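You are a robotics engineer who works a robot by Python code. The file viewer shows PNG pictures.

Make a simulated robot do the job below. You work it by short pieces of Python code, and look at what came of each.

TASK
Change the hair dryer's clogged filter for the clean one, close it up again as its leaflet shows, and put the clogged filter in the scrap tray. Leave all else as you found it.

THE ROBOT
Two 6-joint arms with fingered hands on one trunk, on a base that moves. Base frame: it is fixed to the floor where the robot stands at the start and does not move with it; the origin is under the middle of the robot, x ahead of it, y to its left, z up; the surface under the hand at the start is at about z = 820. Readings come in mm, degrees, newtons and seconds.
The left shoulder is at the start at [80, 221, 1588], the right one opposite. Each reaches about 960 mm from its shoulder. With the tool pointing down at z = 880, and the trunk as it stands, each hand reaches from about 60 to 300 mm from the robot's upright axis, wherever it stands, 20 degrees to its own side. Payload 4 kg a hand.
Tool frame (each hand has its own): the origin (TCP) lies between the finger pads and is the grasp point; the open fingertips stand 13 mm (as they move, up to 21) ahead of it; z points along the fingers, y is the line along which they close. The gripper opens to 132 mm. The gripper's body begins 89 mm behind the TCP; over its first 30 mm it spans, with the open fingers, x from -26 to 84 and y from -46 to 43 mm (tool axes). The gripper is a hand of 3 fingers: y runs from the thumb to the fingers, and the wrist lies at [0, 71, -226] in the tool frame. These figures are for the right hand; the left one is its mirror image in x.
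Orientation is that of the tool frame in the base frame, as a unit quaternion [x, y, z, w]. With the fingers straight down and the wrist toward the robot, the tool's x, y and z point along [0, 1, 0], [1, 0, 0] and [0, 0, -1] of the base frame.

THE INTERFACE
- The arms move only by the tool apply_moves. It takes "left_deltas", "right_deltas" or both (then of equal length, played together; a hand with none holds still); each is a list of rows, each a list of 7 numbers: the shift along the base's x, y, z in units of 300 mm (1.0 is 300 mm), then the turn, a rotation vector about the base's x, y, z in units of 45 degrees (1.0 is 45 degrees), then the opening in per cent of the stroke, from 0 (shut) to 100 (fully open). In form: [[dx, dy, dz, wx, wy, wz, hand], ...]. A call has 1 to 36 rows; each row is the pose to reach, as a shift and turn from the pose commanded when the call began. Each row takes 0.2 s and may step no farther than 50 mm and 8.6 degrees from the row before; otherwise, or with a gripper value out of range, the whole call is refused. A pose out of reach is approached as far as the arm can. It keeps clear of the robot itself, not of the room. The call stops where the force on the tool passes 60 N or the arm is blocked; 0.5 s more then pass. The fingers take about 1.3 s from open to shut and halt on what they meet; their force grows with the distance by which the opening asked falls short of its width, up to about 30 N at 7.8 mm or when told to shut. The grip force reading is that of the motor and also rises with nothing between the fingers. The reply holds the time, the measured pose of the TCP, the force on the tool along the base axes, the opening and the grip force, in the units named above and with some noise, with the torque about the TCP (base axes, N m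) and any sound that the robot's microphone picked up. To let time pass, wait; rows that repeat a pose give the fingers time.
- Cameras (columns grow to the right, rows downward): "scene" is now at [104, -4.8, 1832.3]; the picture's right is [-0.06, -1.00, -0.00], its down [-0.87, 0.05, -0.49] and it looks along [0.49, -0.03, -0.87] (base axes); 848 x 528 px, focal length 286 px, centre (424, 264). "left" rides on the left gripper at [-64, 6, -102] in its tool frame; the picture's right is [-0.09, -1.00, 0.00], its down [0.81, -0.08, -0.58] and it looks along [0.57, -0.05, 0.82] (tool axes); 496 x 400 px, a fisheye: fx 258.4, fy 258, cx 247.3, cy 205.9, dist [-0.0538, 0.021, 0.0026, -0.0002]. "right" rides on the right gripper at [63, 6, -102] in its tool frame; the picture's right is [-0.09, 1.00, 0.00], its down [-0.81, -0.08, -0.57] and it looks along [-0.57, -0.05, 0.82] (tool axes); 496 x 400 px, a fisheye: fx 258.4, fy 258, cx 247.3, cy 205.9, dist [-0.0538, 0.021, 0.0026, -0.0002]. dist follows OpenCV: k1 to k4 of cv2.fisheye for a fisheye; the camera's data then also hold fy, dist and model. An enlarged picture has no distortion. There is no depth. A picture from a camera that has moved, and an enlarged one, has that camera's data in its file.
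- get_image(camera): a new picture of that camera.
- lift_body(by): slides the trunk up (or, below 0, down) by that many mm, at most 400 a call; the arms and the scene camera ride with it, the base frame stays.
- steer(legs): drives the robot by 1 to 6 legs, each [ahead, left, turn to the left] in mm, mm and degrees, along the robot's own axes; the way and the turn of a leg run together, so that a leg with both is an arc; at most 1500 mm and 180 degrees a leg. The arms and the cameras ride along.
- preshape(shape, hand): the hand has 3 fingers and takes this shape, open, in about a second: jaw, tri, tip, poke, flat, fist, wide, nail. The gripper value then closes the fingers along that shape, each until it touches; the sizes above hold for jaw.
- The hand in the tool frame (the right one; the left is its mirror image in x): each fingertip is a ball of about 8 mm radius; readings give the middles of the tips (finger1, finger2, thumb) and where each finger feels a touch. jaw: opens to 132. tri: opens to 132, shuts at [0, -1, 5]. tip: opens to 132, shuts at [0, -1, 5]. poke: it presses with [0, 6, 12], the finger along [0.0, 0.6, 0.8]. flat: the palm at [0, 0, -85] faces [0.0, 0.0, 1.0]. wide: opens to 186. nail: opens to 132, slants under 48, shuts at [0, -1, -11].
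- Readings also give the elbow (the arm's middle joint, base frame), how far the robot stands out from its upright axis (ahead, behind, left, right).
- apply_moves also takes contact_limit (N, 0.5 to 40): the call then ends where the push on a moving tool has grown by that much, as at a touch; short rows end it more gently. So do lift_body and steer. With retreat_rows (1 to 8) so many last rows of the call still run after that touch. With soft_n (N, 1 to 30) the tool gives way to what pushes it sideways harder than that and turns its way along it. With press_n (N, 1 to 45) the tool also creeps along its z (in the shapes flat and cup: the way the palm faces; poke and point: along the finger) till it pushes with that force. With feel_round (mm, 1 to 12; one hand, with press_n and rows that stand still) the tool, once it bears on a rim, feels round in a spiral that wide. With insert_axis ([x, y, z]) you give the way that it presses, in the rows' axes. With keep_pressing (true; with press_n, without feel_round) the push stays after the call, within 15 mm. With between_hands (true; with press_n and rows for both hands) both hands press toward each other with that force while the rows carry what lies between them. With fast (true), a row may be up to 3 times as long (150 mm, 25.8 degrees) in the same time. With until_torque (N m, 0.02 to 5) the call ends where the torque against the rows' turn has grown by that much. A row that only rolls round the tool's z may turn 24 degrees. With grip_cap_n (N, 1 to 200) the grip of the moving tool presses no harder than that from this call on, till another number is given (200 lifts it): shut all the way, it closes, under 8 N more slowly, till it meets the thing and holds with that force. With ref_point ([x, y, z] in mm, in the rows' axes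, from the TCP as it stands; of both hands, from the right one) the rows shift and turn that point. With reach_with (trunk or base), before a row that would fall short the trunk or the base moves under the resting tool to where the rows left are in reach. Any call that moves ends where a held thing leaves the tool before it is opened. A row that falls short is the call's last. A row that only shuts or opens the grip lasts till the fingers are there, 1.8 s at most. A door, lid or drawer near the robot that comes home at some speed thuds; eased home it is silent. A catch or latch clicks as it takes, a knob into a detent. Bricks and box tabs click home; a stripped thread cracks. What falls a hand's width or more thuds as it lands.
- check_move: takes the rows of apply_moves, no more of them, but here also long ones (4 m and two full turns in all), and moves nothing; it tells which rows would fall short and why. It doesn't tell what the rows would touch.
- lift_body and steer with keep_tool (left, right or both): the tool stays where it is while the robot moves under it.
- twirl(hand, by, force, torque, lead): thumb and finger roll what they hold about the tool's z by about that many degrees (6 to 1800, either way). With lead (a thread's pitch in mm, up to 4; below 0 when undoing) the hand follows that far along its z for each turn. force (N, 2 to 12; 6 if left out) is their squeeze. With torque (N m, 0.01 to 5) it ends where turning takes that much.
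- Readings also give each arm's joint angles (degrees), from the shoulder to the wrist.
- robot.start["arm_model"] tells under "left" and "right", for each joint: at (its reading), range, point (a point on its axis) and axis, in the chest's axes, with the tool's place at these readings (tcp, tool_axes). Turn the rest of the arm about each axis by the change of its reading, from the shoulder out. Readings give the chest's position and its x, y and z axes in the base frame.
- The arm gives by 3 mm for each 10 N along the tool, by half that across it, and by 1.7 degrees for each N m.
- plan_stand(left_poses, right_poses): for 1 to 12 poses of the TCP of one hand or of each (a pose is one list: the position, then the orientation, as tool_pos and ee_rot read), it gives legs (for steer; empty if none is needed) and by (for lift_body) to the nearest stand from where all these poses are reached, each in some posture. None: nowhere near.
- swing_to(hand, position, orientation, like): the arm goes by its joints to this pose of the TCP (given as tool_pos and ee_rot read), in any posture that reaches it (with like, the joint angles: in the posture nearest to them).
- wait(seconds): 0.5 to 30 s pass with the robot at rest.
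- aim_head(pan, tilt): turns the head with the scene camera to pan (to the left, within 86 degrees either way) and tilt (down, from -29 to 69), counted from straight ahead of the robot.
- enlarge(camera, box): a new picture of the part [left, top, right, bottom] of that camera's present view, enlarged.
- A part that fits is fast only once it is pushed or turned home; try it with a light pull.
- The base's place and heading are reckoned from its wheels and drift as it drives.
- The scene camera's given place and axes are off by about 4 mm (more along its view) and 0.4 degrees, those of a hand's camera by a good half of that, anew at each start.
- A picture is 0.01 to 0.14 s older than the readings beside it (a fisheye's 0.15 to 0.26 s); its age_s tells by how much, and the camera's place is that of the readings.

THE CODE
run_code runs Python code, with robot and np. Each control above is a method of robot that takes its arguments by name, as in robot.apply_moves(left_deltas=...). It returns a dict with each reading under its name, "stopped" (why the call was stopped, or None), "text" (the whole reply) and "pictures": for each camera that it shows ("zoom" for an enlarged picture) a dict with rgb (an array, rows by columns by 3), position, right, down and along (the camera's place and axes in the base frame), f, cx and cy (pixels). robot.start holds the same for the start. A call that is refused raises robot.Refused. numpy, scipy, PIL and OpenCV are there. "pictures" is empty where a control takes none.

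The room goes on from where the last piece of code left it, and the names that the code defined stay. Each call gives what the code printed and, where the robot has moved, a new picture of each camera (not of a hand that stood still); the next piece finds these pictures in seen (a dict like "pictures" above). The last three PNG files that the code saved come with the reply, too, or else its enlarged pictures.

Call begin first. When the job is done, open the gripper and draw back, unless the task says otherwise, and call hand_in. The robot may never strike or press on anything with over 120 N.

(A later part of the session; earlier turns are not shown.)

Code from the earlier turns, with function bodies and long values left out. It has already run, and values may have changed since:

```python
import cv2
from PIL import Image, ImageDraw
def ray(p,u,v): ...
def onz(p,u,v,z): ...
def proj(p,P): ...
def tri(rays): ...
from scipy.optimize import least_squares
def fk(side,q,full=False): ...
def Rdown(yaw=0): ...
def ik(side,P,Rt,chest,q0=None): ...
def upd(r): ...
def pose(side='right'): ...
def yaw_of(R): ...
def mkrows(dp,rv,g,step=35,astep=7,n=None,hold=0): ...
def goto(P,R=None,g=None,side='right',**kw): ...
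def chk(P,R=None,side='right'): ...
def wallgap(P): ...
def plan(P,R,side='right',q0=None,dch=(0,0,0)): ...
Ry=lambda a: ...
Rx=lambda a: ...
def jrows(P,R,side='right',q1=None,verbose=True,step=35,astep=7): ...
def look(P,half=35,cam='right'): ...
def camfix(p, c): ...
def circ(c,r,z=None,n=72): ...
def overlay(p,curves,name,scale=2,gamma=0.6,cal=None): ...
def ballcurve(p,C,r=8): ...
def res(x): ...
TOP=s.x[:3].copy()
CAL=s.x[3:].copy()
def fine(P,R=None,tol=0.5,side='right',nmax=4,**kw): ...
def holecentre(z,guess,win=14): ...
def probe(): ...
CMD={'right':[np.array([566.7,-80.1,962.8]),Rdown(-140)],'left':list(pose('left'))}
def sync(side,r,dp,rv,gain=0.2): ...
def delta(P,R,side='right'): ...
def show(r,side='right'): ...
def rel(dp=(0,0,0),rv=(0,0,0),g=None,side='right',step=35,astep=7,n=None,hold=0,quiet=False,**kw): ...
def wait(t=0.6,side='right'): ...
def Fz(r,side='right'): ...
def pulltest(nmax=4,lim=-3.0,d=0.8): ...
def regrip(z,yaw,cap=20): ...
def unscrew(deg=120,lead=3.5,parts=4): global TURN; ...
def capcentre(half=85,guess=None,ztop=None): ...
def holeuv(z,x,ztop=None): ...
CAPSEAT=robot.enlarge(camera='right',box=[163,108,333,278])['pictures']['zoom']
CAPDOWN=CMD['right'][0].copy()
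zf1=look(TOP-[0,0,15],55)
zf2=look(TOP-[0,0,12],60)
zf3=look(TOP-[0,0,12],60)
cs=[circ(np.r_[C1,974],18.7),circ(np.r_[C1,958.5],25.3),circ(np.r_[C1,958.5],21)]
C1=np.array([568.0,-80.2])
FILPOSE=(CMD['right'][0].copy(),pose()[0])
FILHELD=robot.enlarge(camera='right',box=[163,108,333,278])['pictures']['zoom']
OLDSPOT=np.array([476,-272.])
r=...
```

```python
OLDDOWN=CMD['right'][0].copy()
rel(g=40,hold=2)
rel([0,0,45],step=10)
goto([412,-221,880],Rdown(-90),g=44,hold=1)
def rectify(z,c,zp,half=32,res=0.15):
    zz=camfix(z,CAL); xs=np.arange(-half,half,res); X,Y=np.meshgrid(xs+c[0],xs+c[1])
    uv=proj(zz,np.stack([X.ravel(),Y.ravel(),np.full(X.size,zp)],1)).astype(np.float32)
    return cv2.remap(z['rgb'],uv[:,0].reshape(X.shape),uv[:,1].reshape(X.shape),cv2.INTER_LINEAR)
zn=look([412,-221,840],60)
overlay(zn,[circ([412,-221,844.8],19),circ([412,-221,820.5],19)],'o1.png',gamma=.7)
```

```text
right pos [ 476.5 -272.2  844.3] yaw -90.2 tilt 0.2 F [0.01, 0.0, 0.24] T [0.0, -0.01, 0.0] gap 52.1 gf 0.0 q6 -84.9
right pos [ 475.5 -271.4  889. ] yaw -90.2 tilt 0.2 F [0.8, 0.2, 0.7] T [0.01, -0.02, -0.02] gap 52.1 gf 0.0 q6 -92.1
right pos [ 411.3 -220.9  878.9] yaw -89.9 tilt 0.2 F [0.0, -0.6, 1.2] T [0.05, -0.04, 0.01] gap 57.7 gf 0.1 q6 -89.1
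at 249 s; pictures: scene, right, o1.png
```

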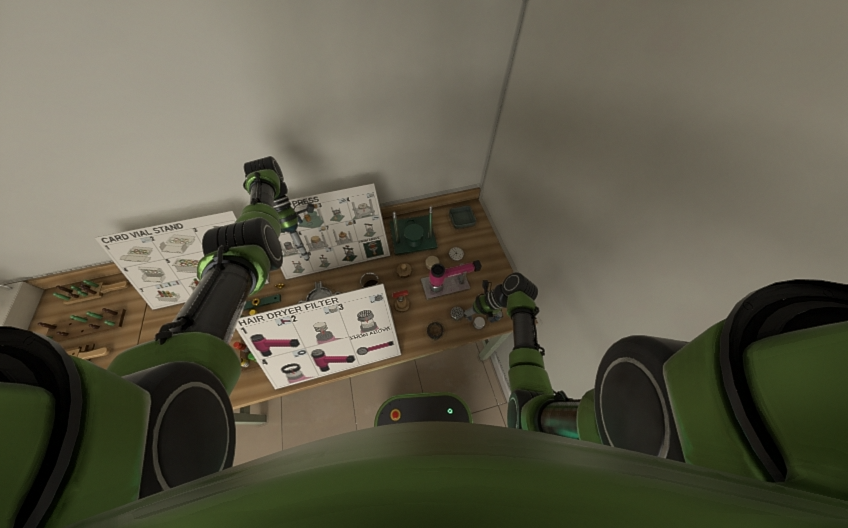

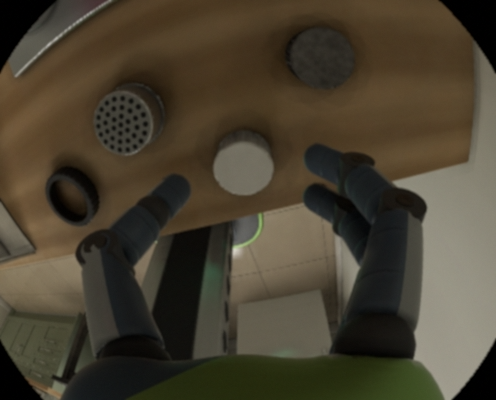

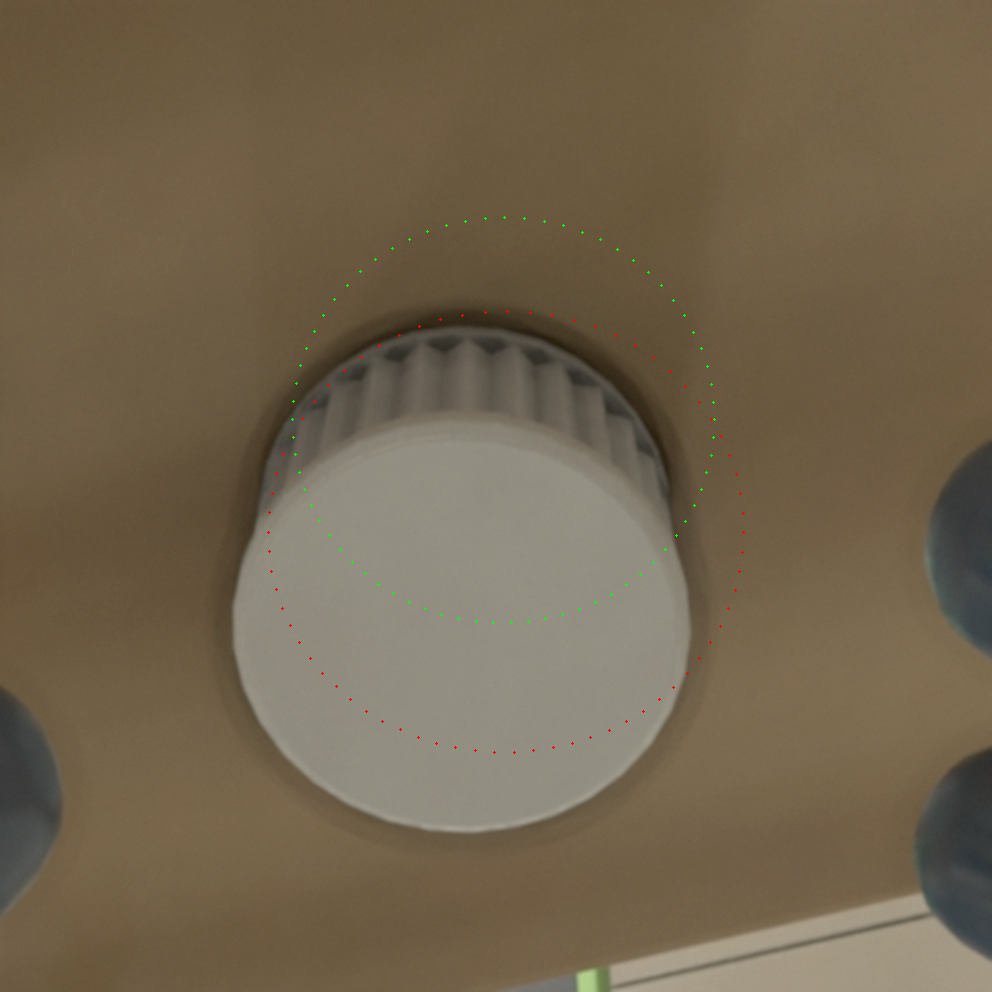

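```python
def fitcircle(z,uvs,zp,scale=2):
    zz=camfix(z,CAL); pts=np.array([onz(zz,u/scale-.25,v/scale-.25,zp)[:2] for u,v in uvs])
    s=least_squares(lambda x: np.linalg.norm(pts-x[:2],axis=1)-x[2],[*pts.mean(0),19]); print('circle',np.round(s.x,2),np.round(s.fun,2)); return s.x
x=fitcircle(zn,[(234,630),(691,630),(465,832),(465,428),(300,768),(625,770)],844.6)
x2=fitcircle(zn,[(465,326),(265,480),(670,490),(330,378),(600,378)],822)
NEW=x[:2]
goto([NEW[0],NEW[1],862],Rdown(-90),hold=1)
goto([NEW[0],NEW[1],844.0],Rdown(-90),step=5,hold=1,contact_limit=4)
zn2=robot.enlarge(camera='right',box=[163,108,333,278])['pictures']['zoom']
```

```text
circle [ 403.7 -216.8   18.7] [ 0.2  0.2 -0.  -0.2 -0.1 -0.1]
circle [ 403.4 -216.9   18.9] [ 0.2  0.   0.1 -0.1 -0.2]
right pos [ 403.2 -217.4  862.5] yaw -89.9 tilt 0.3 F [0.8, -0.9, -0.6] T [-0.03, 0.01, -0.03] gap 57.7 gf 0.2 q6 -86.6
right pos [ 403.4 -217.3  844.7] yaw -89.9 tilt 0.3 F [1.0, 0.1, 0.6] T [0.0, -0.01, 0.0] gap 57.7 gf 0.0 q6 -84.0
at 251 s; pictures: scene, right, 300_zoom.png
```

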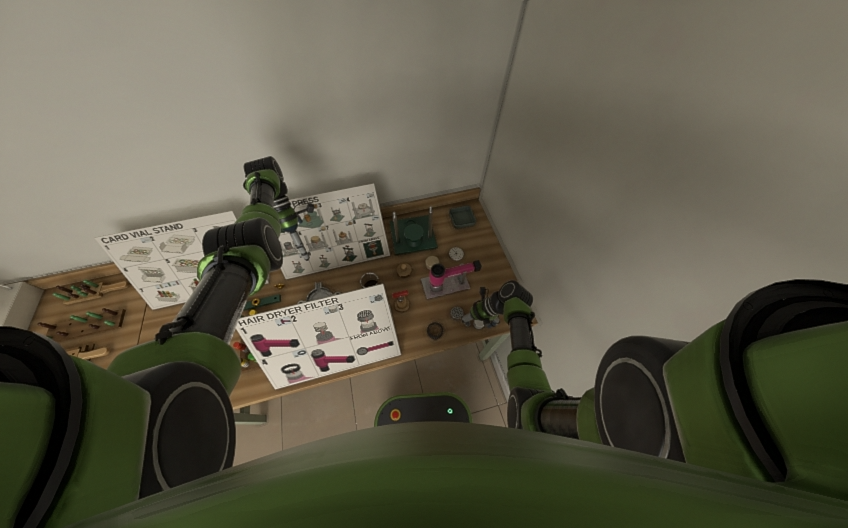

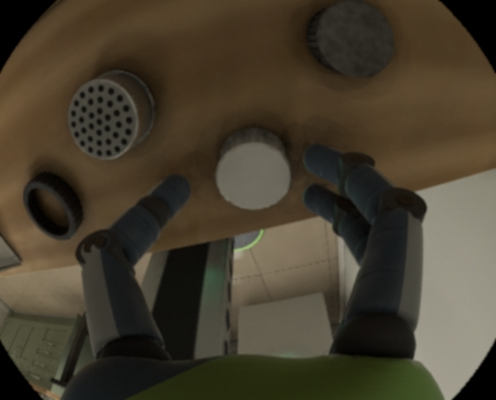

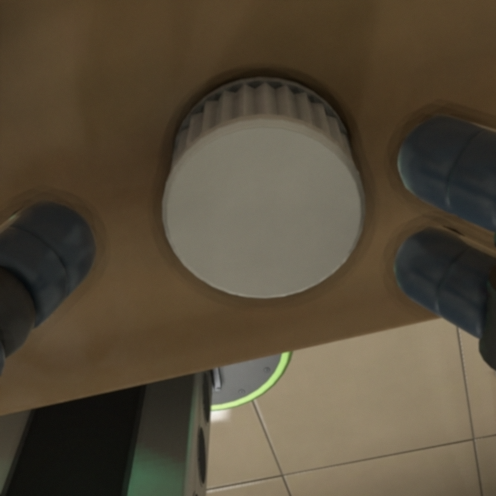

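```python
_look=look
def look(P,half=35,cam='right'):
    upd(robot.wait(seconds=0.5)); return _look(P,half,cam)
def handzoom():
    upd(robot.wait(seconds=0.5)); return robot.enlarge(camera='right',box=[163,108,333,278])['pictures']['zoom']
zn2=handzoom(); print(pose()[0])
x=fitcircle(zn2,[(163,210),(363,210),(263,297),(263,123)],844.6,scale=1)
xo=fitcircle(FILHELD,[(150,236),(346,236),(248,321),(248,151)],1009.8+0.3,scale=1)
```

```text
[ 403.1 -217.1  844.6]
circle [ 409.4 -219.1   18.1] [ 0.1  0.1 -0.1 -0.1]
circle [569.5 -79.1  18.4] [-0.1 -0.1  0.1  0.1]
at 252 s; pictures: scene, 303_zoom.png
```

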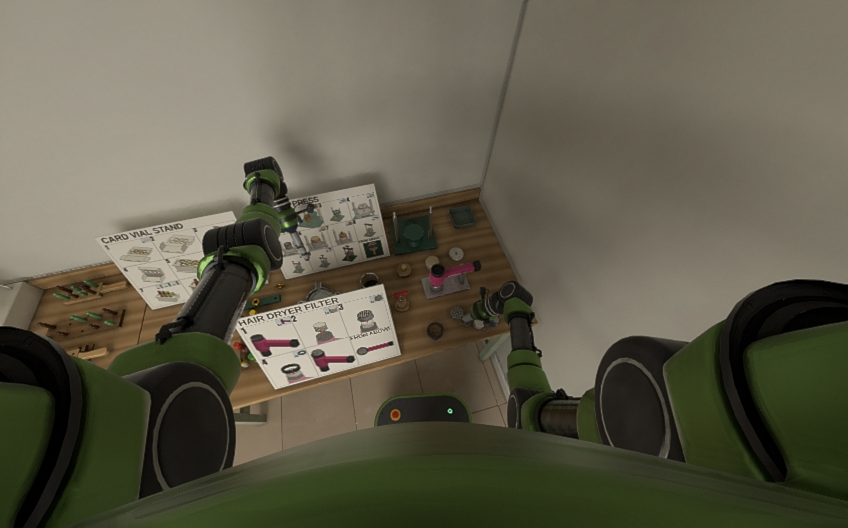

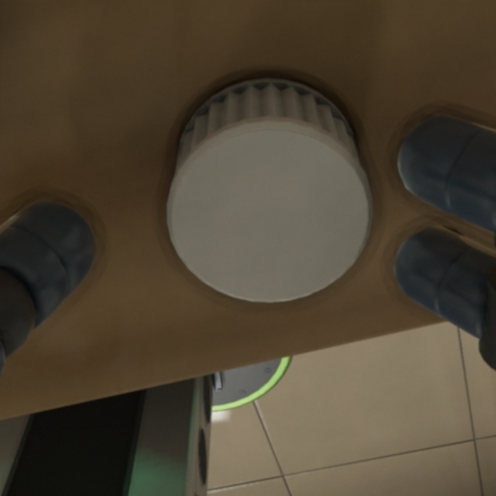

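```python
x=fitcircle(zn2,[(167,213),(373,213),(270,302),(270,125)],844.8,scale=1)
NEW=x[:2]-np.array([0.8,0.4])
goto([NEW[0],NEW[1],844.2],Rdown(-90),hold=1)
zn2=handzoom()
```

```text
circle [ 408.6 -220.3   18.6] [ 0.2  0.2 -0.2 -0.2]
right pos [ 407.1 -220.4  844.5] yaw -89.9 tilt 0.2 F [0.2, -0.4, 0.1] T [-0.01, 0.01, 0.03] gap 57.7 gf 0.1 q6 -84.3
at 253 s; pictures: scene, right, 307_zoom.png
```

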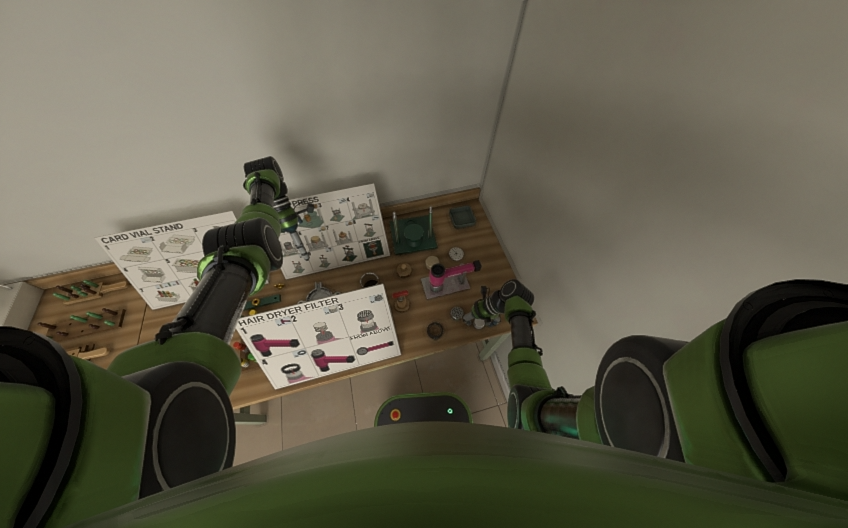

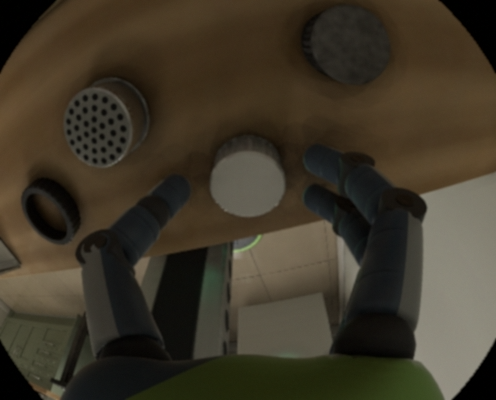

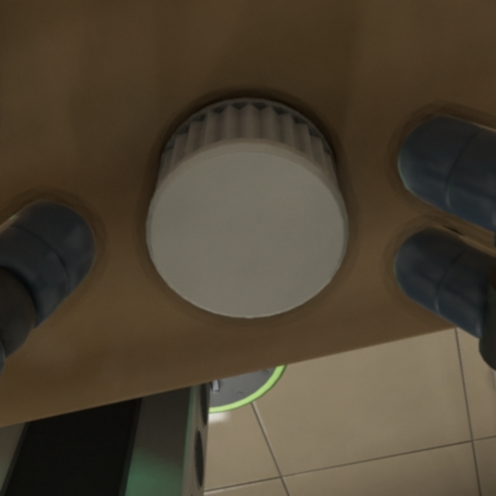

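```python
r=rel(g=0,hold=4,grip_cap_n=8)
rel([0,0,20],step=7)
goto([420,-215,1005],Rdown(-90),step=30)
goto([C1[0],C1[1],1005],Rdown(-90),step=25,hold=1)
goto([C1[0],C1[1],990],Rdown(-90),step=5,hold=1)
zq=handzoom()
zs=robot.enlarge(camera='scene', box=[418,250,458,290])['pictures']['zoom']
c=np.r_[C1,959.5]
overlay(zq,[circ(c,24.8),circ(c,20.5),circ(np.r_[pose()[0][:2],pose()[0][2]-23.8],19),circ(np.r_[pose()[0][:2],pose()[0][2]+.4],19)],'o1.png',gamma=.5)
```

```text
right pos [ 407.2 -220.   844.1] yaw -89.9 tilt 0.3 F [0.11, 0.01, -0.12] T [0.01, 0.0, 0.05] gap 31.9 gf 8.1 q6 -84.2
    right_touch [[8.3, 18.9, 5.8], [-7.6, 20.0, 5.6], [0.3, -16.6, 3.4]]
right pos [ 406.6 -220.   863.6] yaw -89.9 tilt 0.3 F [0.2, -0.1, 0.9] T [-0.01, -0.02, -0.03] gap 31.9 gf 8.4 q6 -87.0
    right_touch [[8.2, 18.2, 4.1], [-7.4, 19.2, 4.7], [0.8, -17.0, 4.6]]
right pos [ 421.3 -214.2 1005.2] yaw -89.9 tilt 0.2 F [-0.1, 0.2, 0.1] T [-0.05, -0.01, 0.0] gap 31.5 gf 8.4 q6 -104.6
    right_touch [[8.0, 18.8, 5.6], [-8.8, 19.7, 4.8], [1.0, -16.9, 3.7]]
right pos [ 566.   -81.6 1004.2] yaw -89.9 tilt 0.3 F [0.5, 0.0, 0.3] T [-0.02, 0.02, 0.0] gap 31.5 gf 8.2 q6 -88.9
    right_touch [[9.2, 18.7, 4.7], [-7.7, 19.1, 4.9], [1.0, -17.2, 4.1]]
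right pos [569.3 -80.3 990.1] yaw -89.9 tilt 0.3 F [0.0, -0.4, -0.8] T [0.01, -0.01, -0.01] gap 31.5 gf 7.9 q6 -86.9
    right_touch [[8.8, 18.1, 4.8], [-7.6, 19.5, 4.6], [1.7, -16.4, 4.5]]
at 261 s; pictures: scene, right, o1.png
```

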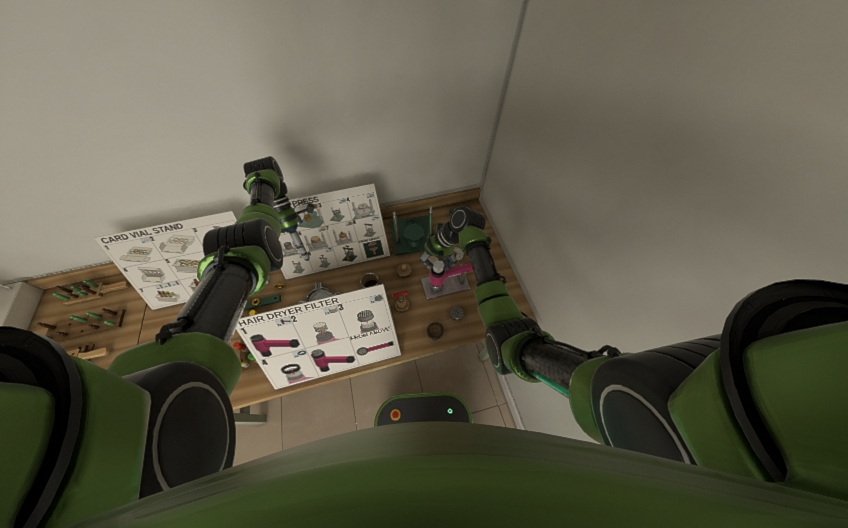

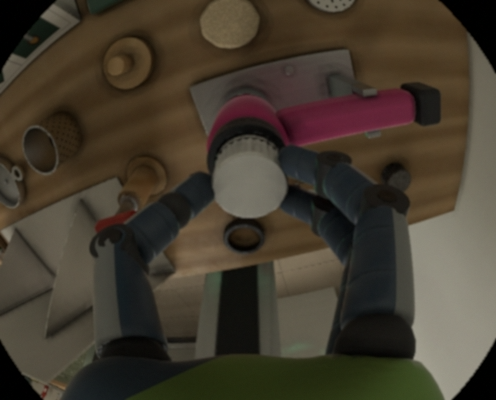

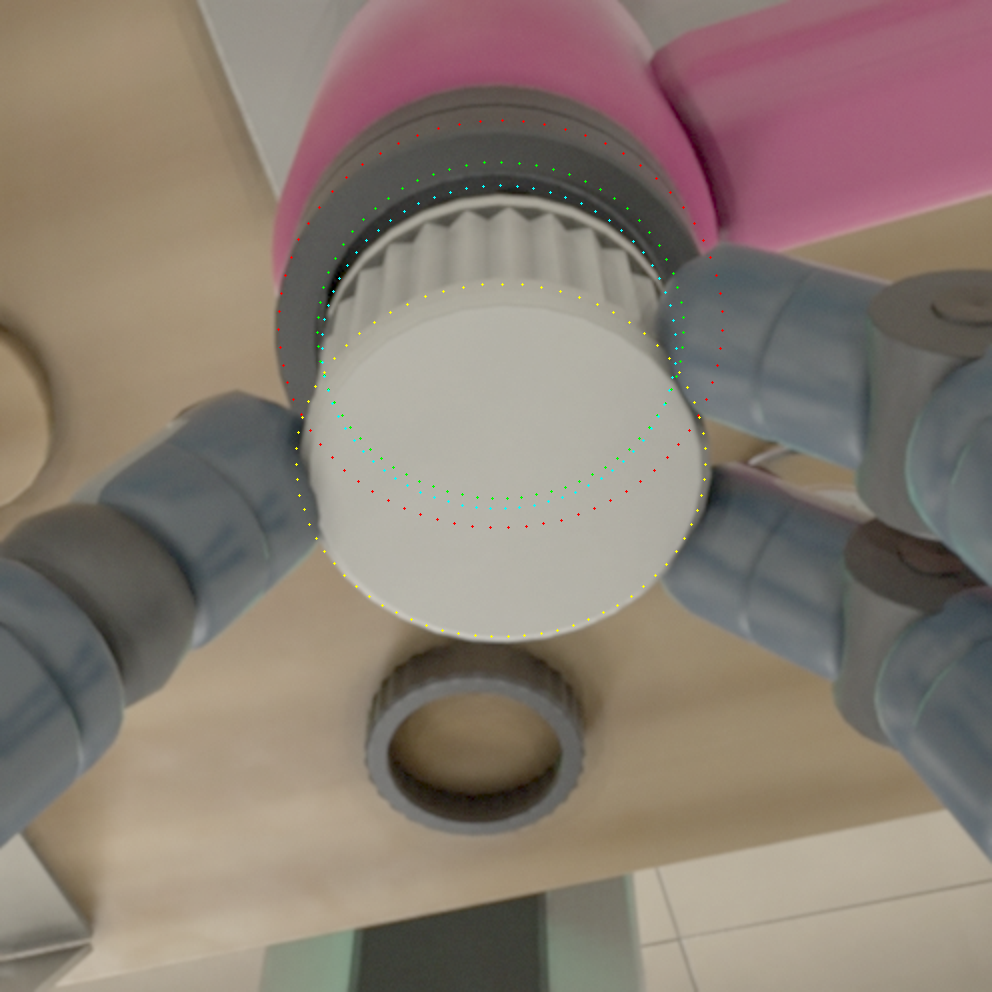

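```python
print(CMD['right'][0])
rel([-0.9,0.8,-4],hold=2)
zq=handzoom()
r=rel([0,0,-13],n=13,contact_limit=2.5)
wait(0.5)
zq2=handzoom()
zs=robot.enlarge(camera='scene', box=[418,255,458,295])['pictures']['zoom']
```

```text
[568.3 -80.2 990. ]
right pos [568.4 -80.3 987.1] yaw -89.9 tilt 0.3 F [0.23, -0.19, 0.0] T [-0.04, -0.03, 0.02] gap 31.5 gf 8.0 q6 -86.4
    right_touch [[9.5, 18.6, 4.8], [-8.5, 18.4, 5.4], [0.3, -17.1, 3.4]]
right pos [568.1 -80.1 973.4] yaw -89.9 tilt 0.3 F [-0.8, 0.6, -0.3] T [-0.01, -0.02, -0.03] gap 31.5 gf 8.2 q6 -84.7
    right_touch [[8.8, 18.5, 5.7], [-8.1, 20.3, 4.6], [1.2, -16.7, 4.8]]
right pos [568.2 -80.1 973.4] yaw -89.9 tilt 0.3 F [0.03, 0.25, 0.73] T [0.0, 0.0, 0.03] gap 31.5 gf 7.8 q6 -84.7
    right_touch [[9.5, 19.2, 5.8], [-7.3, 19.5, 6.0], [1.2, -17.4, 4.4]]
at 266 s; pictures: scene, right, 320_zoom.png, 324_zoom.png, 325_zoom.png
```

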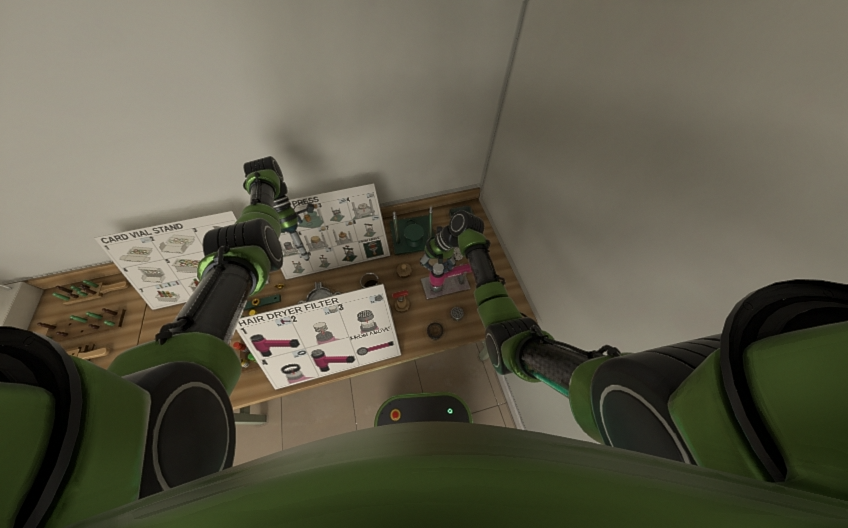

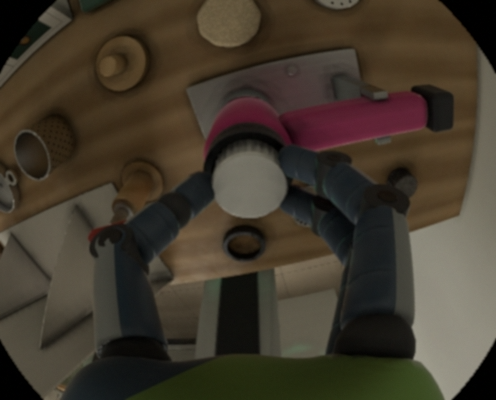

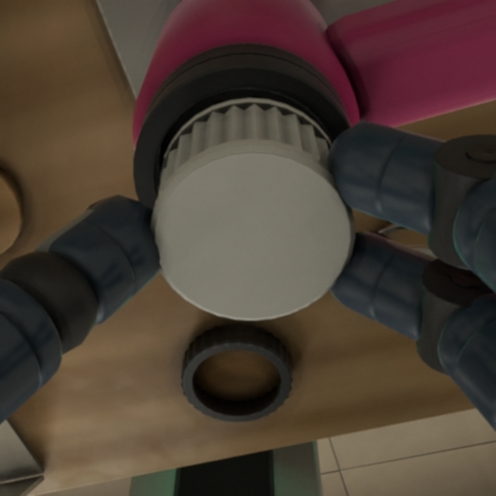

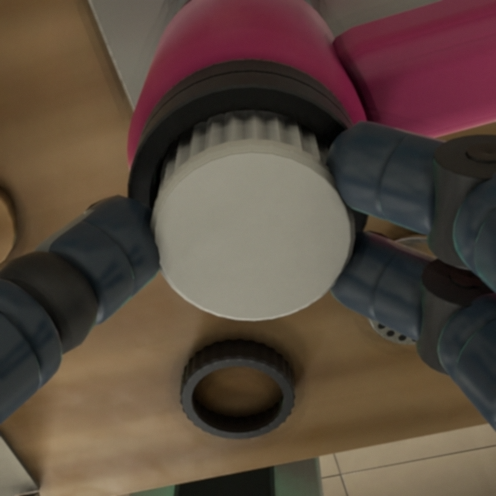

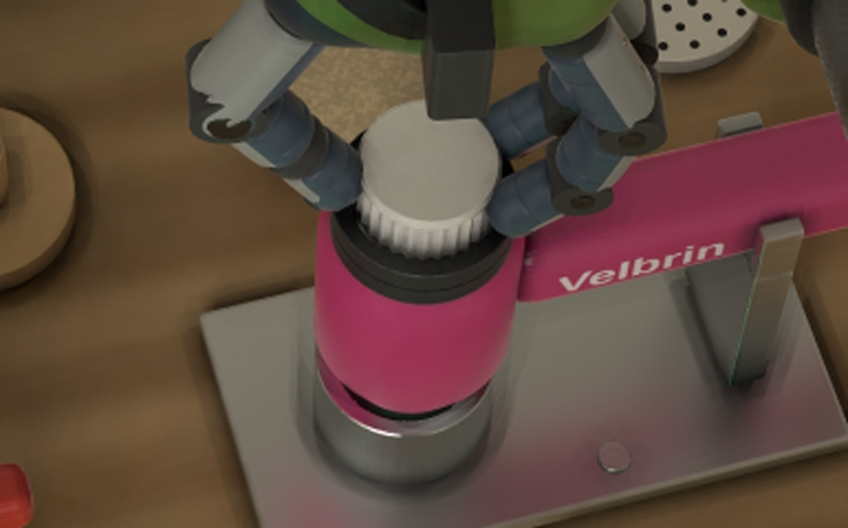

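```python
r=rel([0,0.4,-0.9],hold=3)
r=rel([0,0,0.7],hold=2)
rel(g=40,hold=2)
rel([0,0,32],step=8,hold=1)
zq=look(TOP-[0,0,12],60)
SN=robot.enlarge(camera='scene', box=[418,255,458,295])['pictures']['zoom']
goto([CAPDOWN[0],CAPDOWN[1],1008],Rdown(-90),g=48,step=30)
SN=robot.enlarge(camera='scene', box=[418,255,458,295])['pictures']['zoom']
goto([CAPDOWN[0],CAPDOWN[1],870],Rdown(-90),step=25,hold=1)
def gridcentre(z,guess,ztop):
    zz=camfix(z,CAL); gray=cv2.cvtColor(rectify(z,guess,ztop,30),cv2.COLOR_RGB2GRAY).astype(np.float32)
    bl=cv2.GaussianBlur(gray,(0,0),18); m=(gray<0.62*bl).astype(np.uint8)
    n,lab,st,ce=cv2.connectedComponentsWithStats(m)
    pts=np.array([ce[i] for i in range(1,n) if 250<st[i,4]<750 and 0.7<st[i,2]/st[i,3]<1.4 and st[i,4]>0.65*st[i,2]*st[i,3]])*0.15-30+np.array(guess[:2])
    c=pts.mean(0); c=pts[np.argmin(np.linalg.norm(pts-c,axis=1))]
    rr=np.linalg.norm(pts-c,axis=1); outer=pts[(rr>15)&(rr<21)]
    s=least_squares(lambda x: np.linalg.norm(outer-x[:2],axis=1)-x[2],[c[0],c[1],18])
    print('   grid centre',np.round(s.x,2),'n',len(pts),len(outer),'hand',pose()[0]); return s.x
zk=look([*CAPDOWN[:2],835],65); xk=gridcentre(zk,CAPDOWN[:2],840.2)
```

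```text
right pos [565.9 -78.9 973.1] yaw -89.9 tilt 0.2 F [0.1, -0.6, 3.4] T [0.04, 0.06, 0.01] gap 30.9 gf 8.0 q6 -84.5
    right_touch [[9.5, 18.6, 4.9], [-7.8, 18.2, 4.9], [0.6, -16.7, 3.6]]
right pos [566.1 -79.1 973.2] yaw -89.9 tilt 0.3 F [0.24, -0.03, 2.26] T [0.0, -0.01, 0.0] gap 30.9 gf 7.8 q6 -84.6
    right_touch [[8.2, 18.6, 5.1], [-8.2, 18.6, 4.5], [1.0, -17.4, 3.9]]
right pos [567.4 -77.6 973.3] yaw -89.9 tilt 0.3 F [-0.04, -0.02, 0.74] T [0.02, 0.0, 0.0] gap 52.2 gf 0.1 q6 -84.5
right pos [ 568.3  -78.8 1005. ] yaw -89.9 tilt 0.3 F [-0.2, 0.6, 0.3] T [0.0, 0.03, 0.02] gap 52.2 gf 0.0 q6 -88.9
right pos [ 446.  -146.1 1009.2] yaw -89.8 tilt 0.2 F [0.1, 0.9, 0.2] T [0.02, 0.05, -0.01] gap 63.1 gf 0.1 q6 -97.5
right pos [ 445.4 -144.9  871.3] yaw -89.8 tilt 0.0 F [-0.4, 0.4, -0.3] T [-0.04, 0.01, 0.0] gap 63.1 gf 0.1 q6 -79.5
   grid centre [ 447.3 -145.1   18.4] n 37 18 hand [ 446.8 -145.1  871.7]
at 275 s; pictures: scene, right, 334_zoom.png, 336_zoom.png, 340_zoom.png
```

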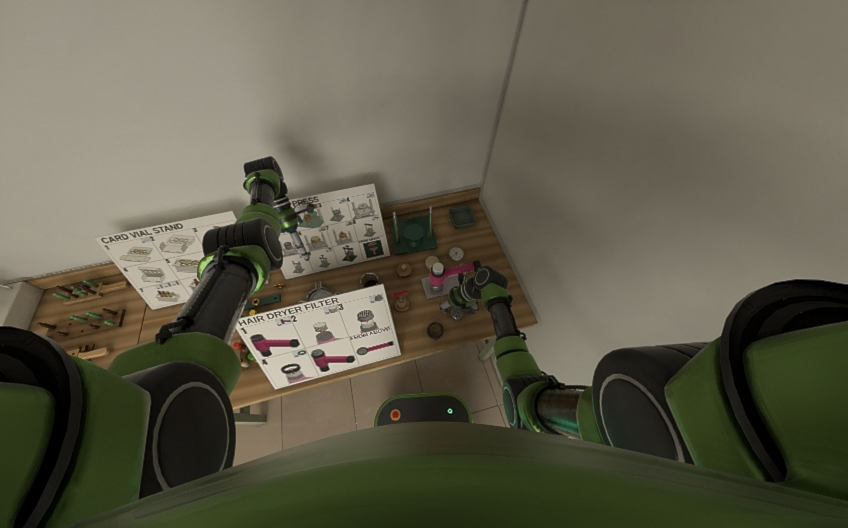

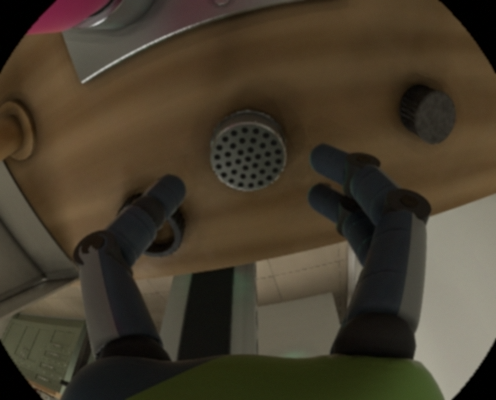

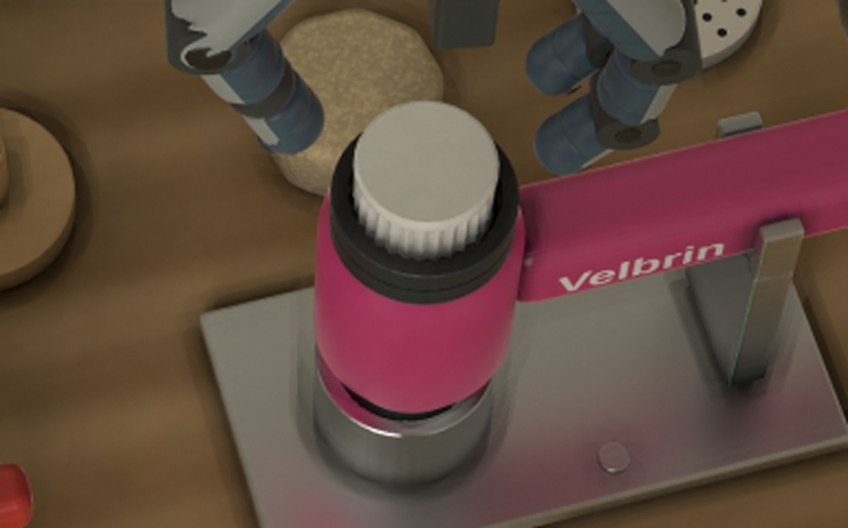

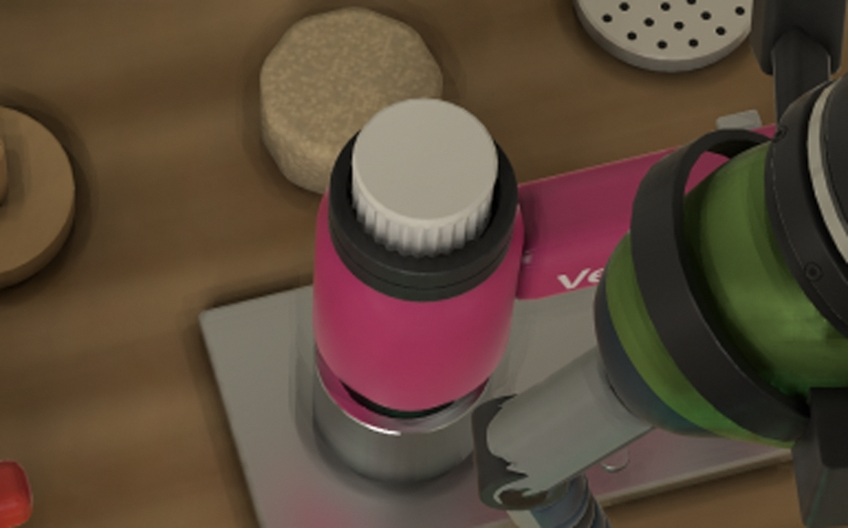

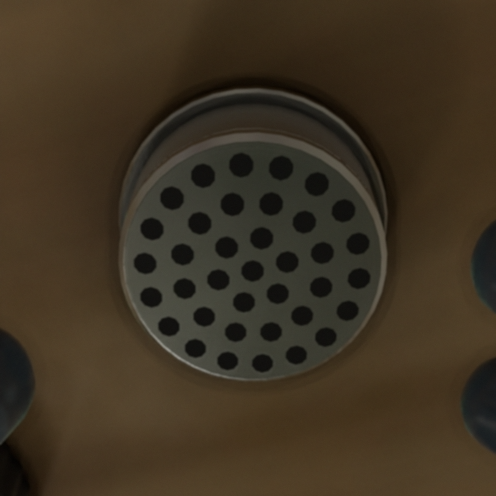

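```python
goto([xk[0]-0.3,xk[1],837.0],Rdown(-90),step=7,hold=1)
zq0=handzoom()
r=rel(g=0,hold=4,grip_cap_n=10)
rel([0,0,20],step=7)
goto([450,-140,1012],Rdown(-90),step=30)
goto([C1[0],C1[1],1012],Rdown(-90),step=25,hold=1)
goto([C1[0],C1[1],998],Rdown(-90),step=5,hold=1)
zq=handzoom()
print(holecentre(zq,(251,255),10),holecentre(CAPSEAT,(251,255),10))
zs=robot.enlarge(camera='scene', box=[418,250,458,290])['pictures']['zoom']
```

```text
right pos [ 447.6 -144.9  836.1] yaw -89.8 tilt 0.0 F [-0.7, 0.7, 0.0] T [0.0, -0.02, 0.01] gap 63.1 gf 0.0 q6 -74.6
right pos [ 447.5 -144.9  836.1] yaw -89.8 tilt 0.0 F [0.05, -0.05, 0.17] T [-0.01, 0.01, -0.01] gap 37.4 gf 9.4 q6 -74.5
    right_touch [[8.8, 22.3, 5.0], [-8.5, 20.9, 4.9], [0.5, -20.8, 4.6]]
right pos [ 446.3 -144.5  856.4] yaw -89.8 tilt 0.0 F [0.4, 0.2, 0.6] T [0.02, 0.0, -0.01] gap 37.5 gf 9.9 q6 -77.4
    right_touch [[9.1, 21.2, 4.7], [-9.3, 20.6, 4.9], [0.1, -21.7, 4.0]]
right pos [ 447.9 -139.  1013.2] yaw -90.2 tilt 0.2 F [-0.4, -0.2, 0.0] T [-0.01, -0.04, -0.03] gap 37.5 gf 9.8 q6 -97.0
    right_touch [[8.9, 21.5, 5.5], [-8.3, 21.4, 4.3], [0.5, -21.0, 4.4]]
right pos [ 567.8  -81.1 1012.9] yaw -90.3 tilt 0.0 F [-0.2, 0.5, -0.2] T [0.01, -0.01, -0.02] gap 37.4 gf 10.0 q6 -89.5
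    right_touch [[9.0, 22.1, 5.5], [-9.0, 19.5, 5.2], [0.0, -21.2, 3.9]]
right pos [569.5 -81.2 997.7] yaw -90.3 tilt 0.1 F [0.6, -0.4, -0.5] T [-0.01, 0.03, -0.01] gap 37.4 gf 10.1 q6 -87.5
    right_touch [[9.4, 22.2, 4.5], [-9.0, 19.6, 5.1], [0.4, -20.6, 4.5]]
(np.float64(247.90181502220506), np.float64(253.30797451245414)) (np.float64(250.81645569620252), np.float64(254.99663127807267))
at 285 s; pictures: scene, right, 344_zoom.png, 351_zoom.png, 352_zoom.png
```

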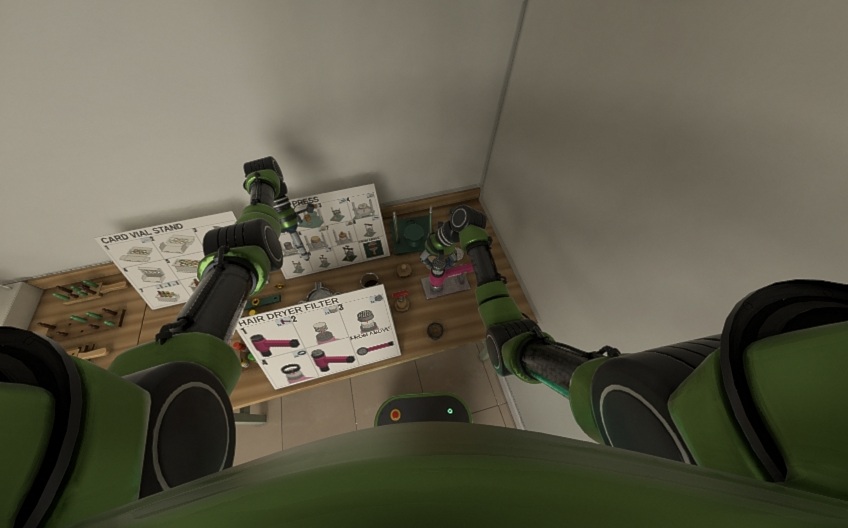

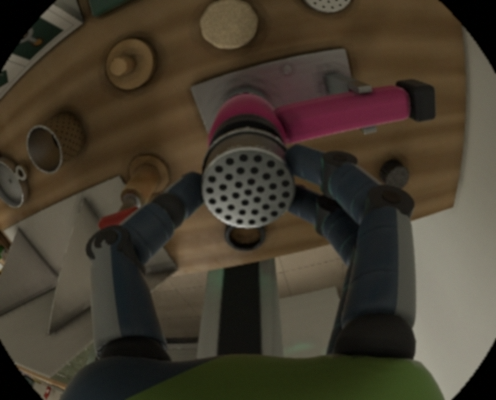

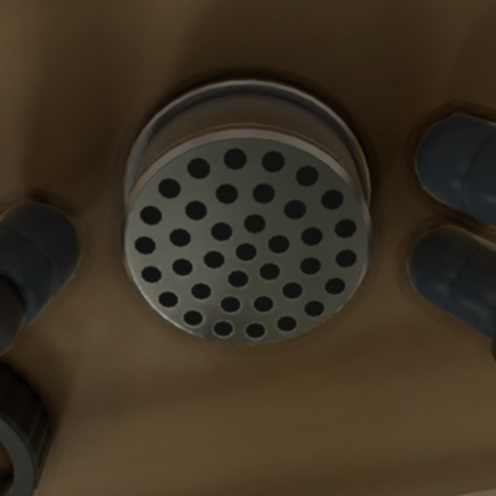

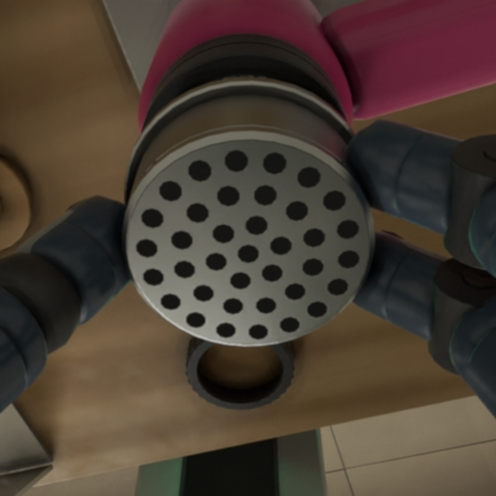

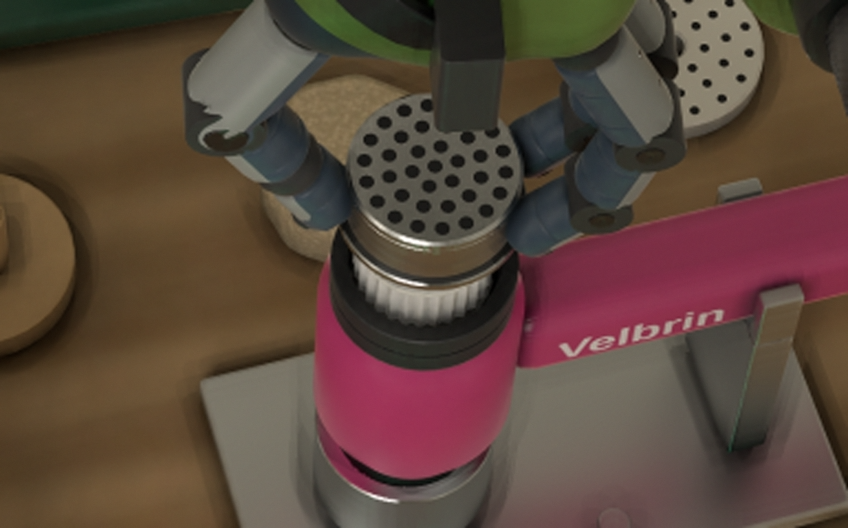

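```python
print(CMD['right'][0])
r=goto([567.7,-80.4,975.8],Rdown(-90),n=18,contact_limit=2.5)
wait(0.5)
zq2=handzoom()
zs=robot.enlarge(camera='scene', box=[418,255,458,295])['pictures']['zoom']
Image.fromarray(np.hstack([(255*(a['rgb']/255.)**.6).astype(np.uint8) for a in (CAPSEAT,zq2)])).save('o1.png')
Image.fromarray(zs['rgb']).save('o2.png')
```

```text
[568.3 -80.4 997.9]
right pos [567.2 -82.2 975.2] yaw -90.3 tilt 0.1 F [-1.3, 0.1, 0.4] T [-0.01, 0.0, 0.01] gap 37.4 gf 9.7 q6 -84.6
    right_touch [[9.3, 22.5, 5.3], [-9.2, 19.8, 4.4], [0.9, -20.5, 4.2]]
right pos [567.3 -82.2 975.2] yaw -90.3 tilt 0.1 F [0.31, -0.22, -0.09] T [0.05, -0.02, 0.0] gap 37.4 gf 10.4 q6 -84.6
    right_touch [[9.2, 22.2, 5.1], [-8.5, 20.3, 4.2], [0.4, -21.3, 3.8]]
at 290 s; pictures: scene, right, o1.png, o2.png
```

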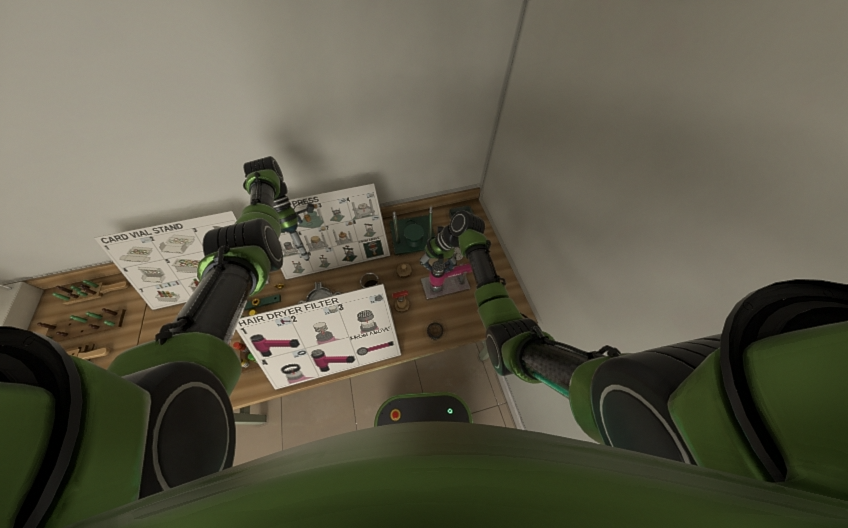

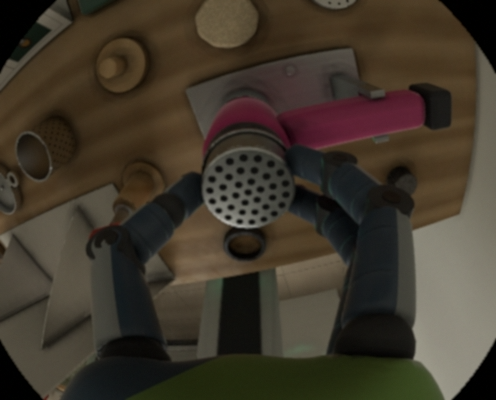

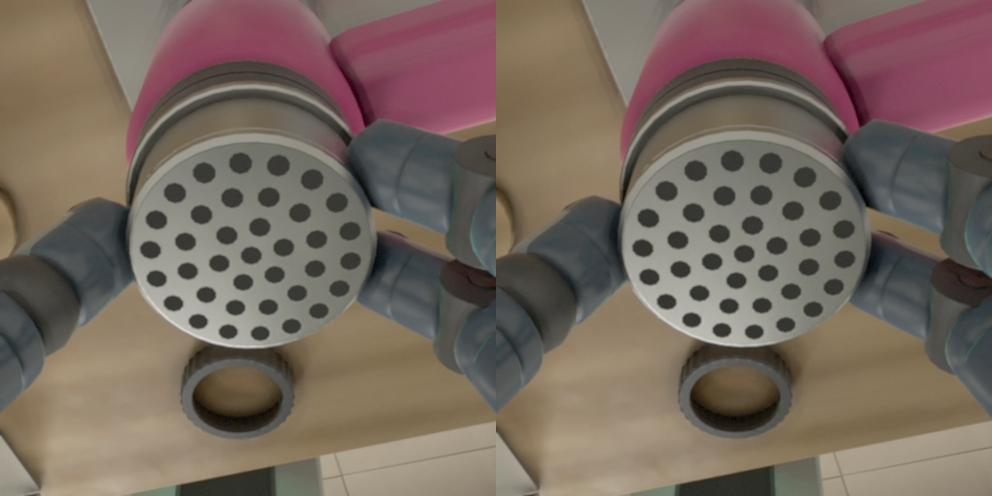

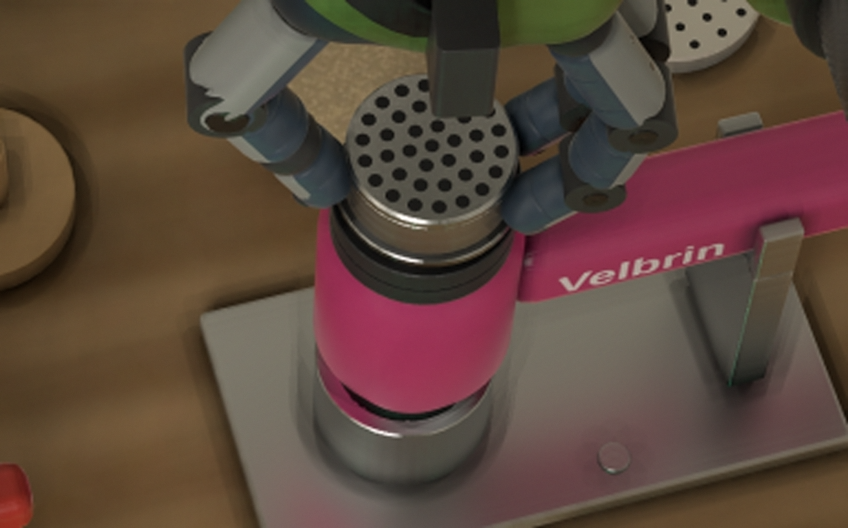

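```python
r=rel([-0.8,1.0,0],hold=2)
for i in range(4):
    r=rel([0,0,-0.7],hold=3)
    if Fz(r)>1.5: break
zq2=handzoom()
zs=robot.enlarge(camera='scene', box=[418,255,458,295])['pictures']['zoom']
```

```text
right pos [566.6 -79.7 976.3] yaw -90.3 tilt 0.1 F [0.01, -0.18, -0.36] T [0.0, 0.0, -0.02] gap 37.6 gf 10.1 q6 -84.5
    right_touch [[9.4, 22.5, 4.7], [-9.4, 20.3, 4.6], [-0.3, -21.2, 3.4]]
right pos [567.2 -79.  975.2] yaw -90.3 tilt 0.1 F [-0.14, 0.23, -0.47] T [-0.03, -0.04, -0.03] gap 37.6 gf 9.8 q6 -84.3
    right_touch [[9.0, 22.8, 5.4], [-8.2, 21.7, 4.9], [-0.1, -20.6, 4.4]]
right pos [567.6 -78.5 975.2] yaw -90.3 tilt 0.1 F [0.12, -0.09, 0.27] T [-0.02, 0.0, 0.0] gap 37.6 gf 10.3 q6 -84.2
    right_touch [[9.2, 21.6, 4.8], [-9.4, 21.7, 4.4], [0.3, -21.0, 4.0]]
right pos [566.5 -80.3 974.2] yaw -90.3 tilt 0.2 F [0.49, 0.06, 1.42] T [0.0, 0.01, 0.02] gap 37.6 gf 9.9 q6 -84.2
    right_touch [[8.9, 21.9, 4.9], [-8.7, 21.2, 4.8], [0.2, -20.8, 3.9]]
right pos [566.5 -79.8 973.9] yaw -90.3 tilt 0.2 F [0.59, 0.22, 2.2] T [-0.04, 0.0, 0.01] gap 37.5 gf 9.9 q6 -84.1
    right_touch [[9.2, 21.9, 5.2], [-8.6, 21.2, 4.9], [0.4, -21.1, 4.2]]
at 296 s; pictures: scene, 366_zoom.png, 367_zoom.png
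```

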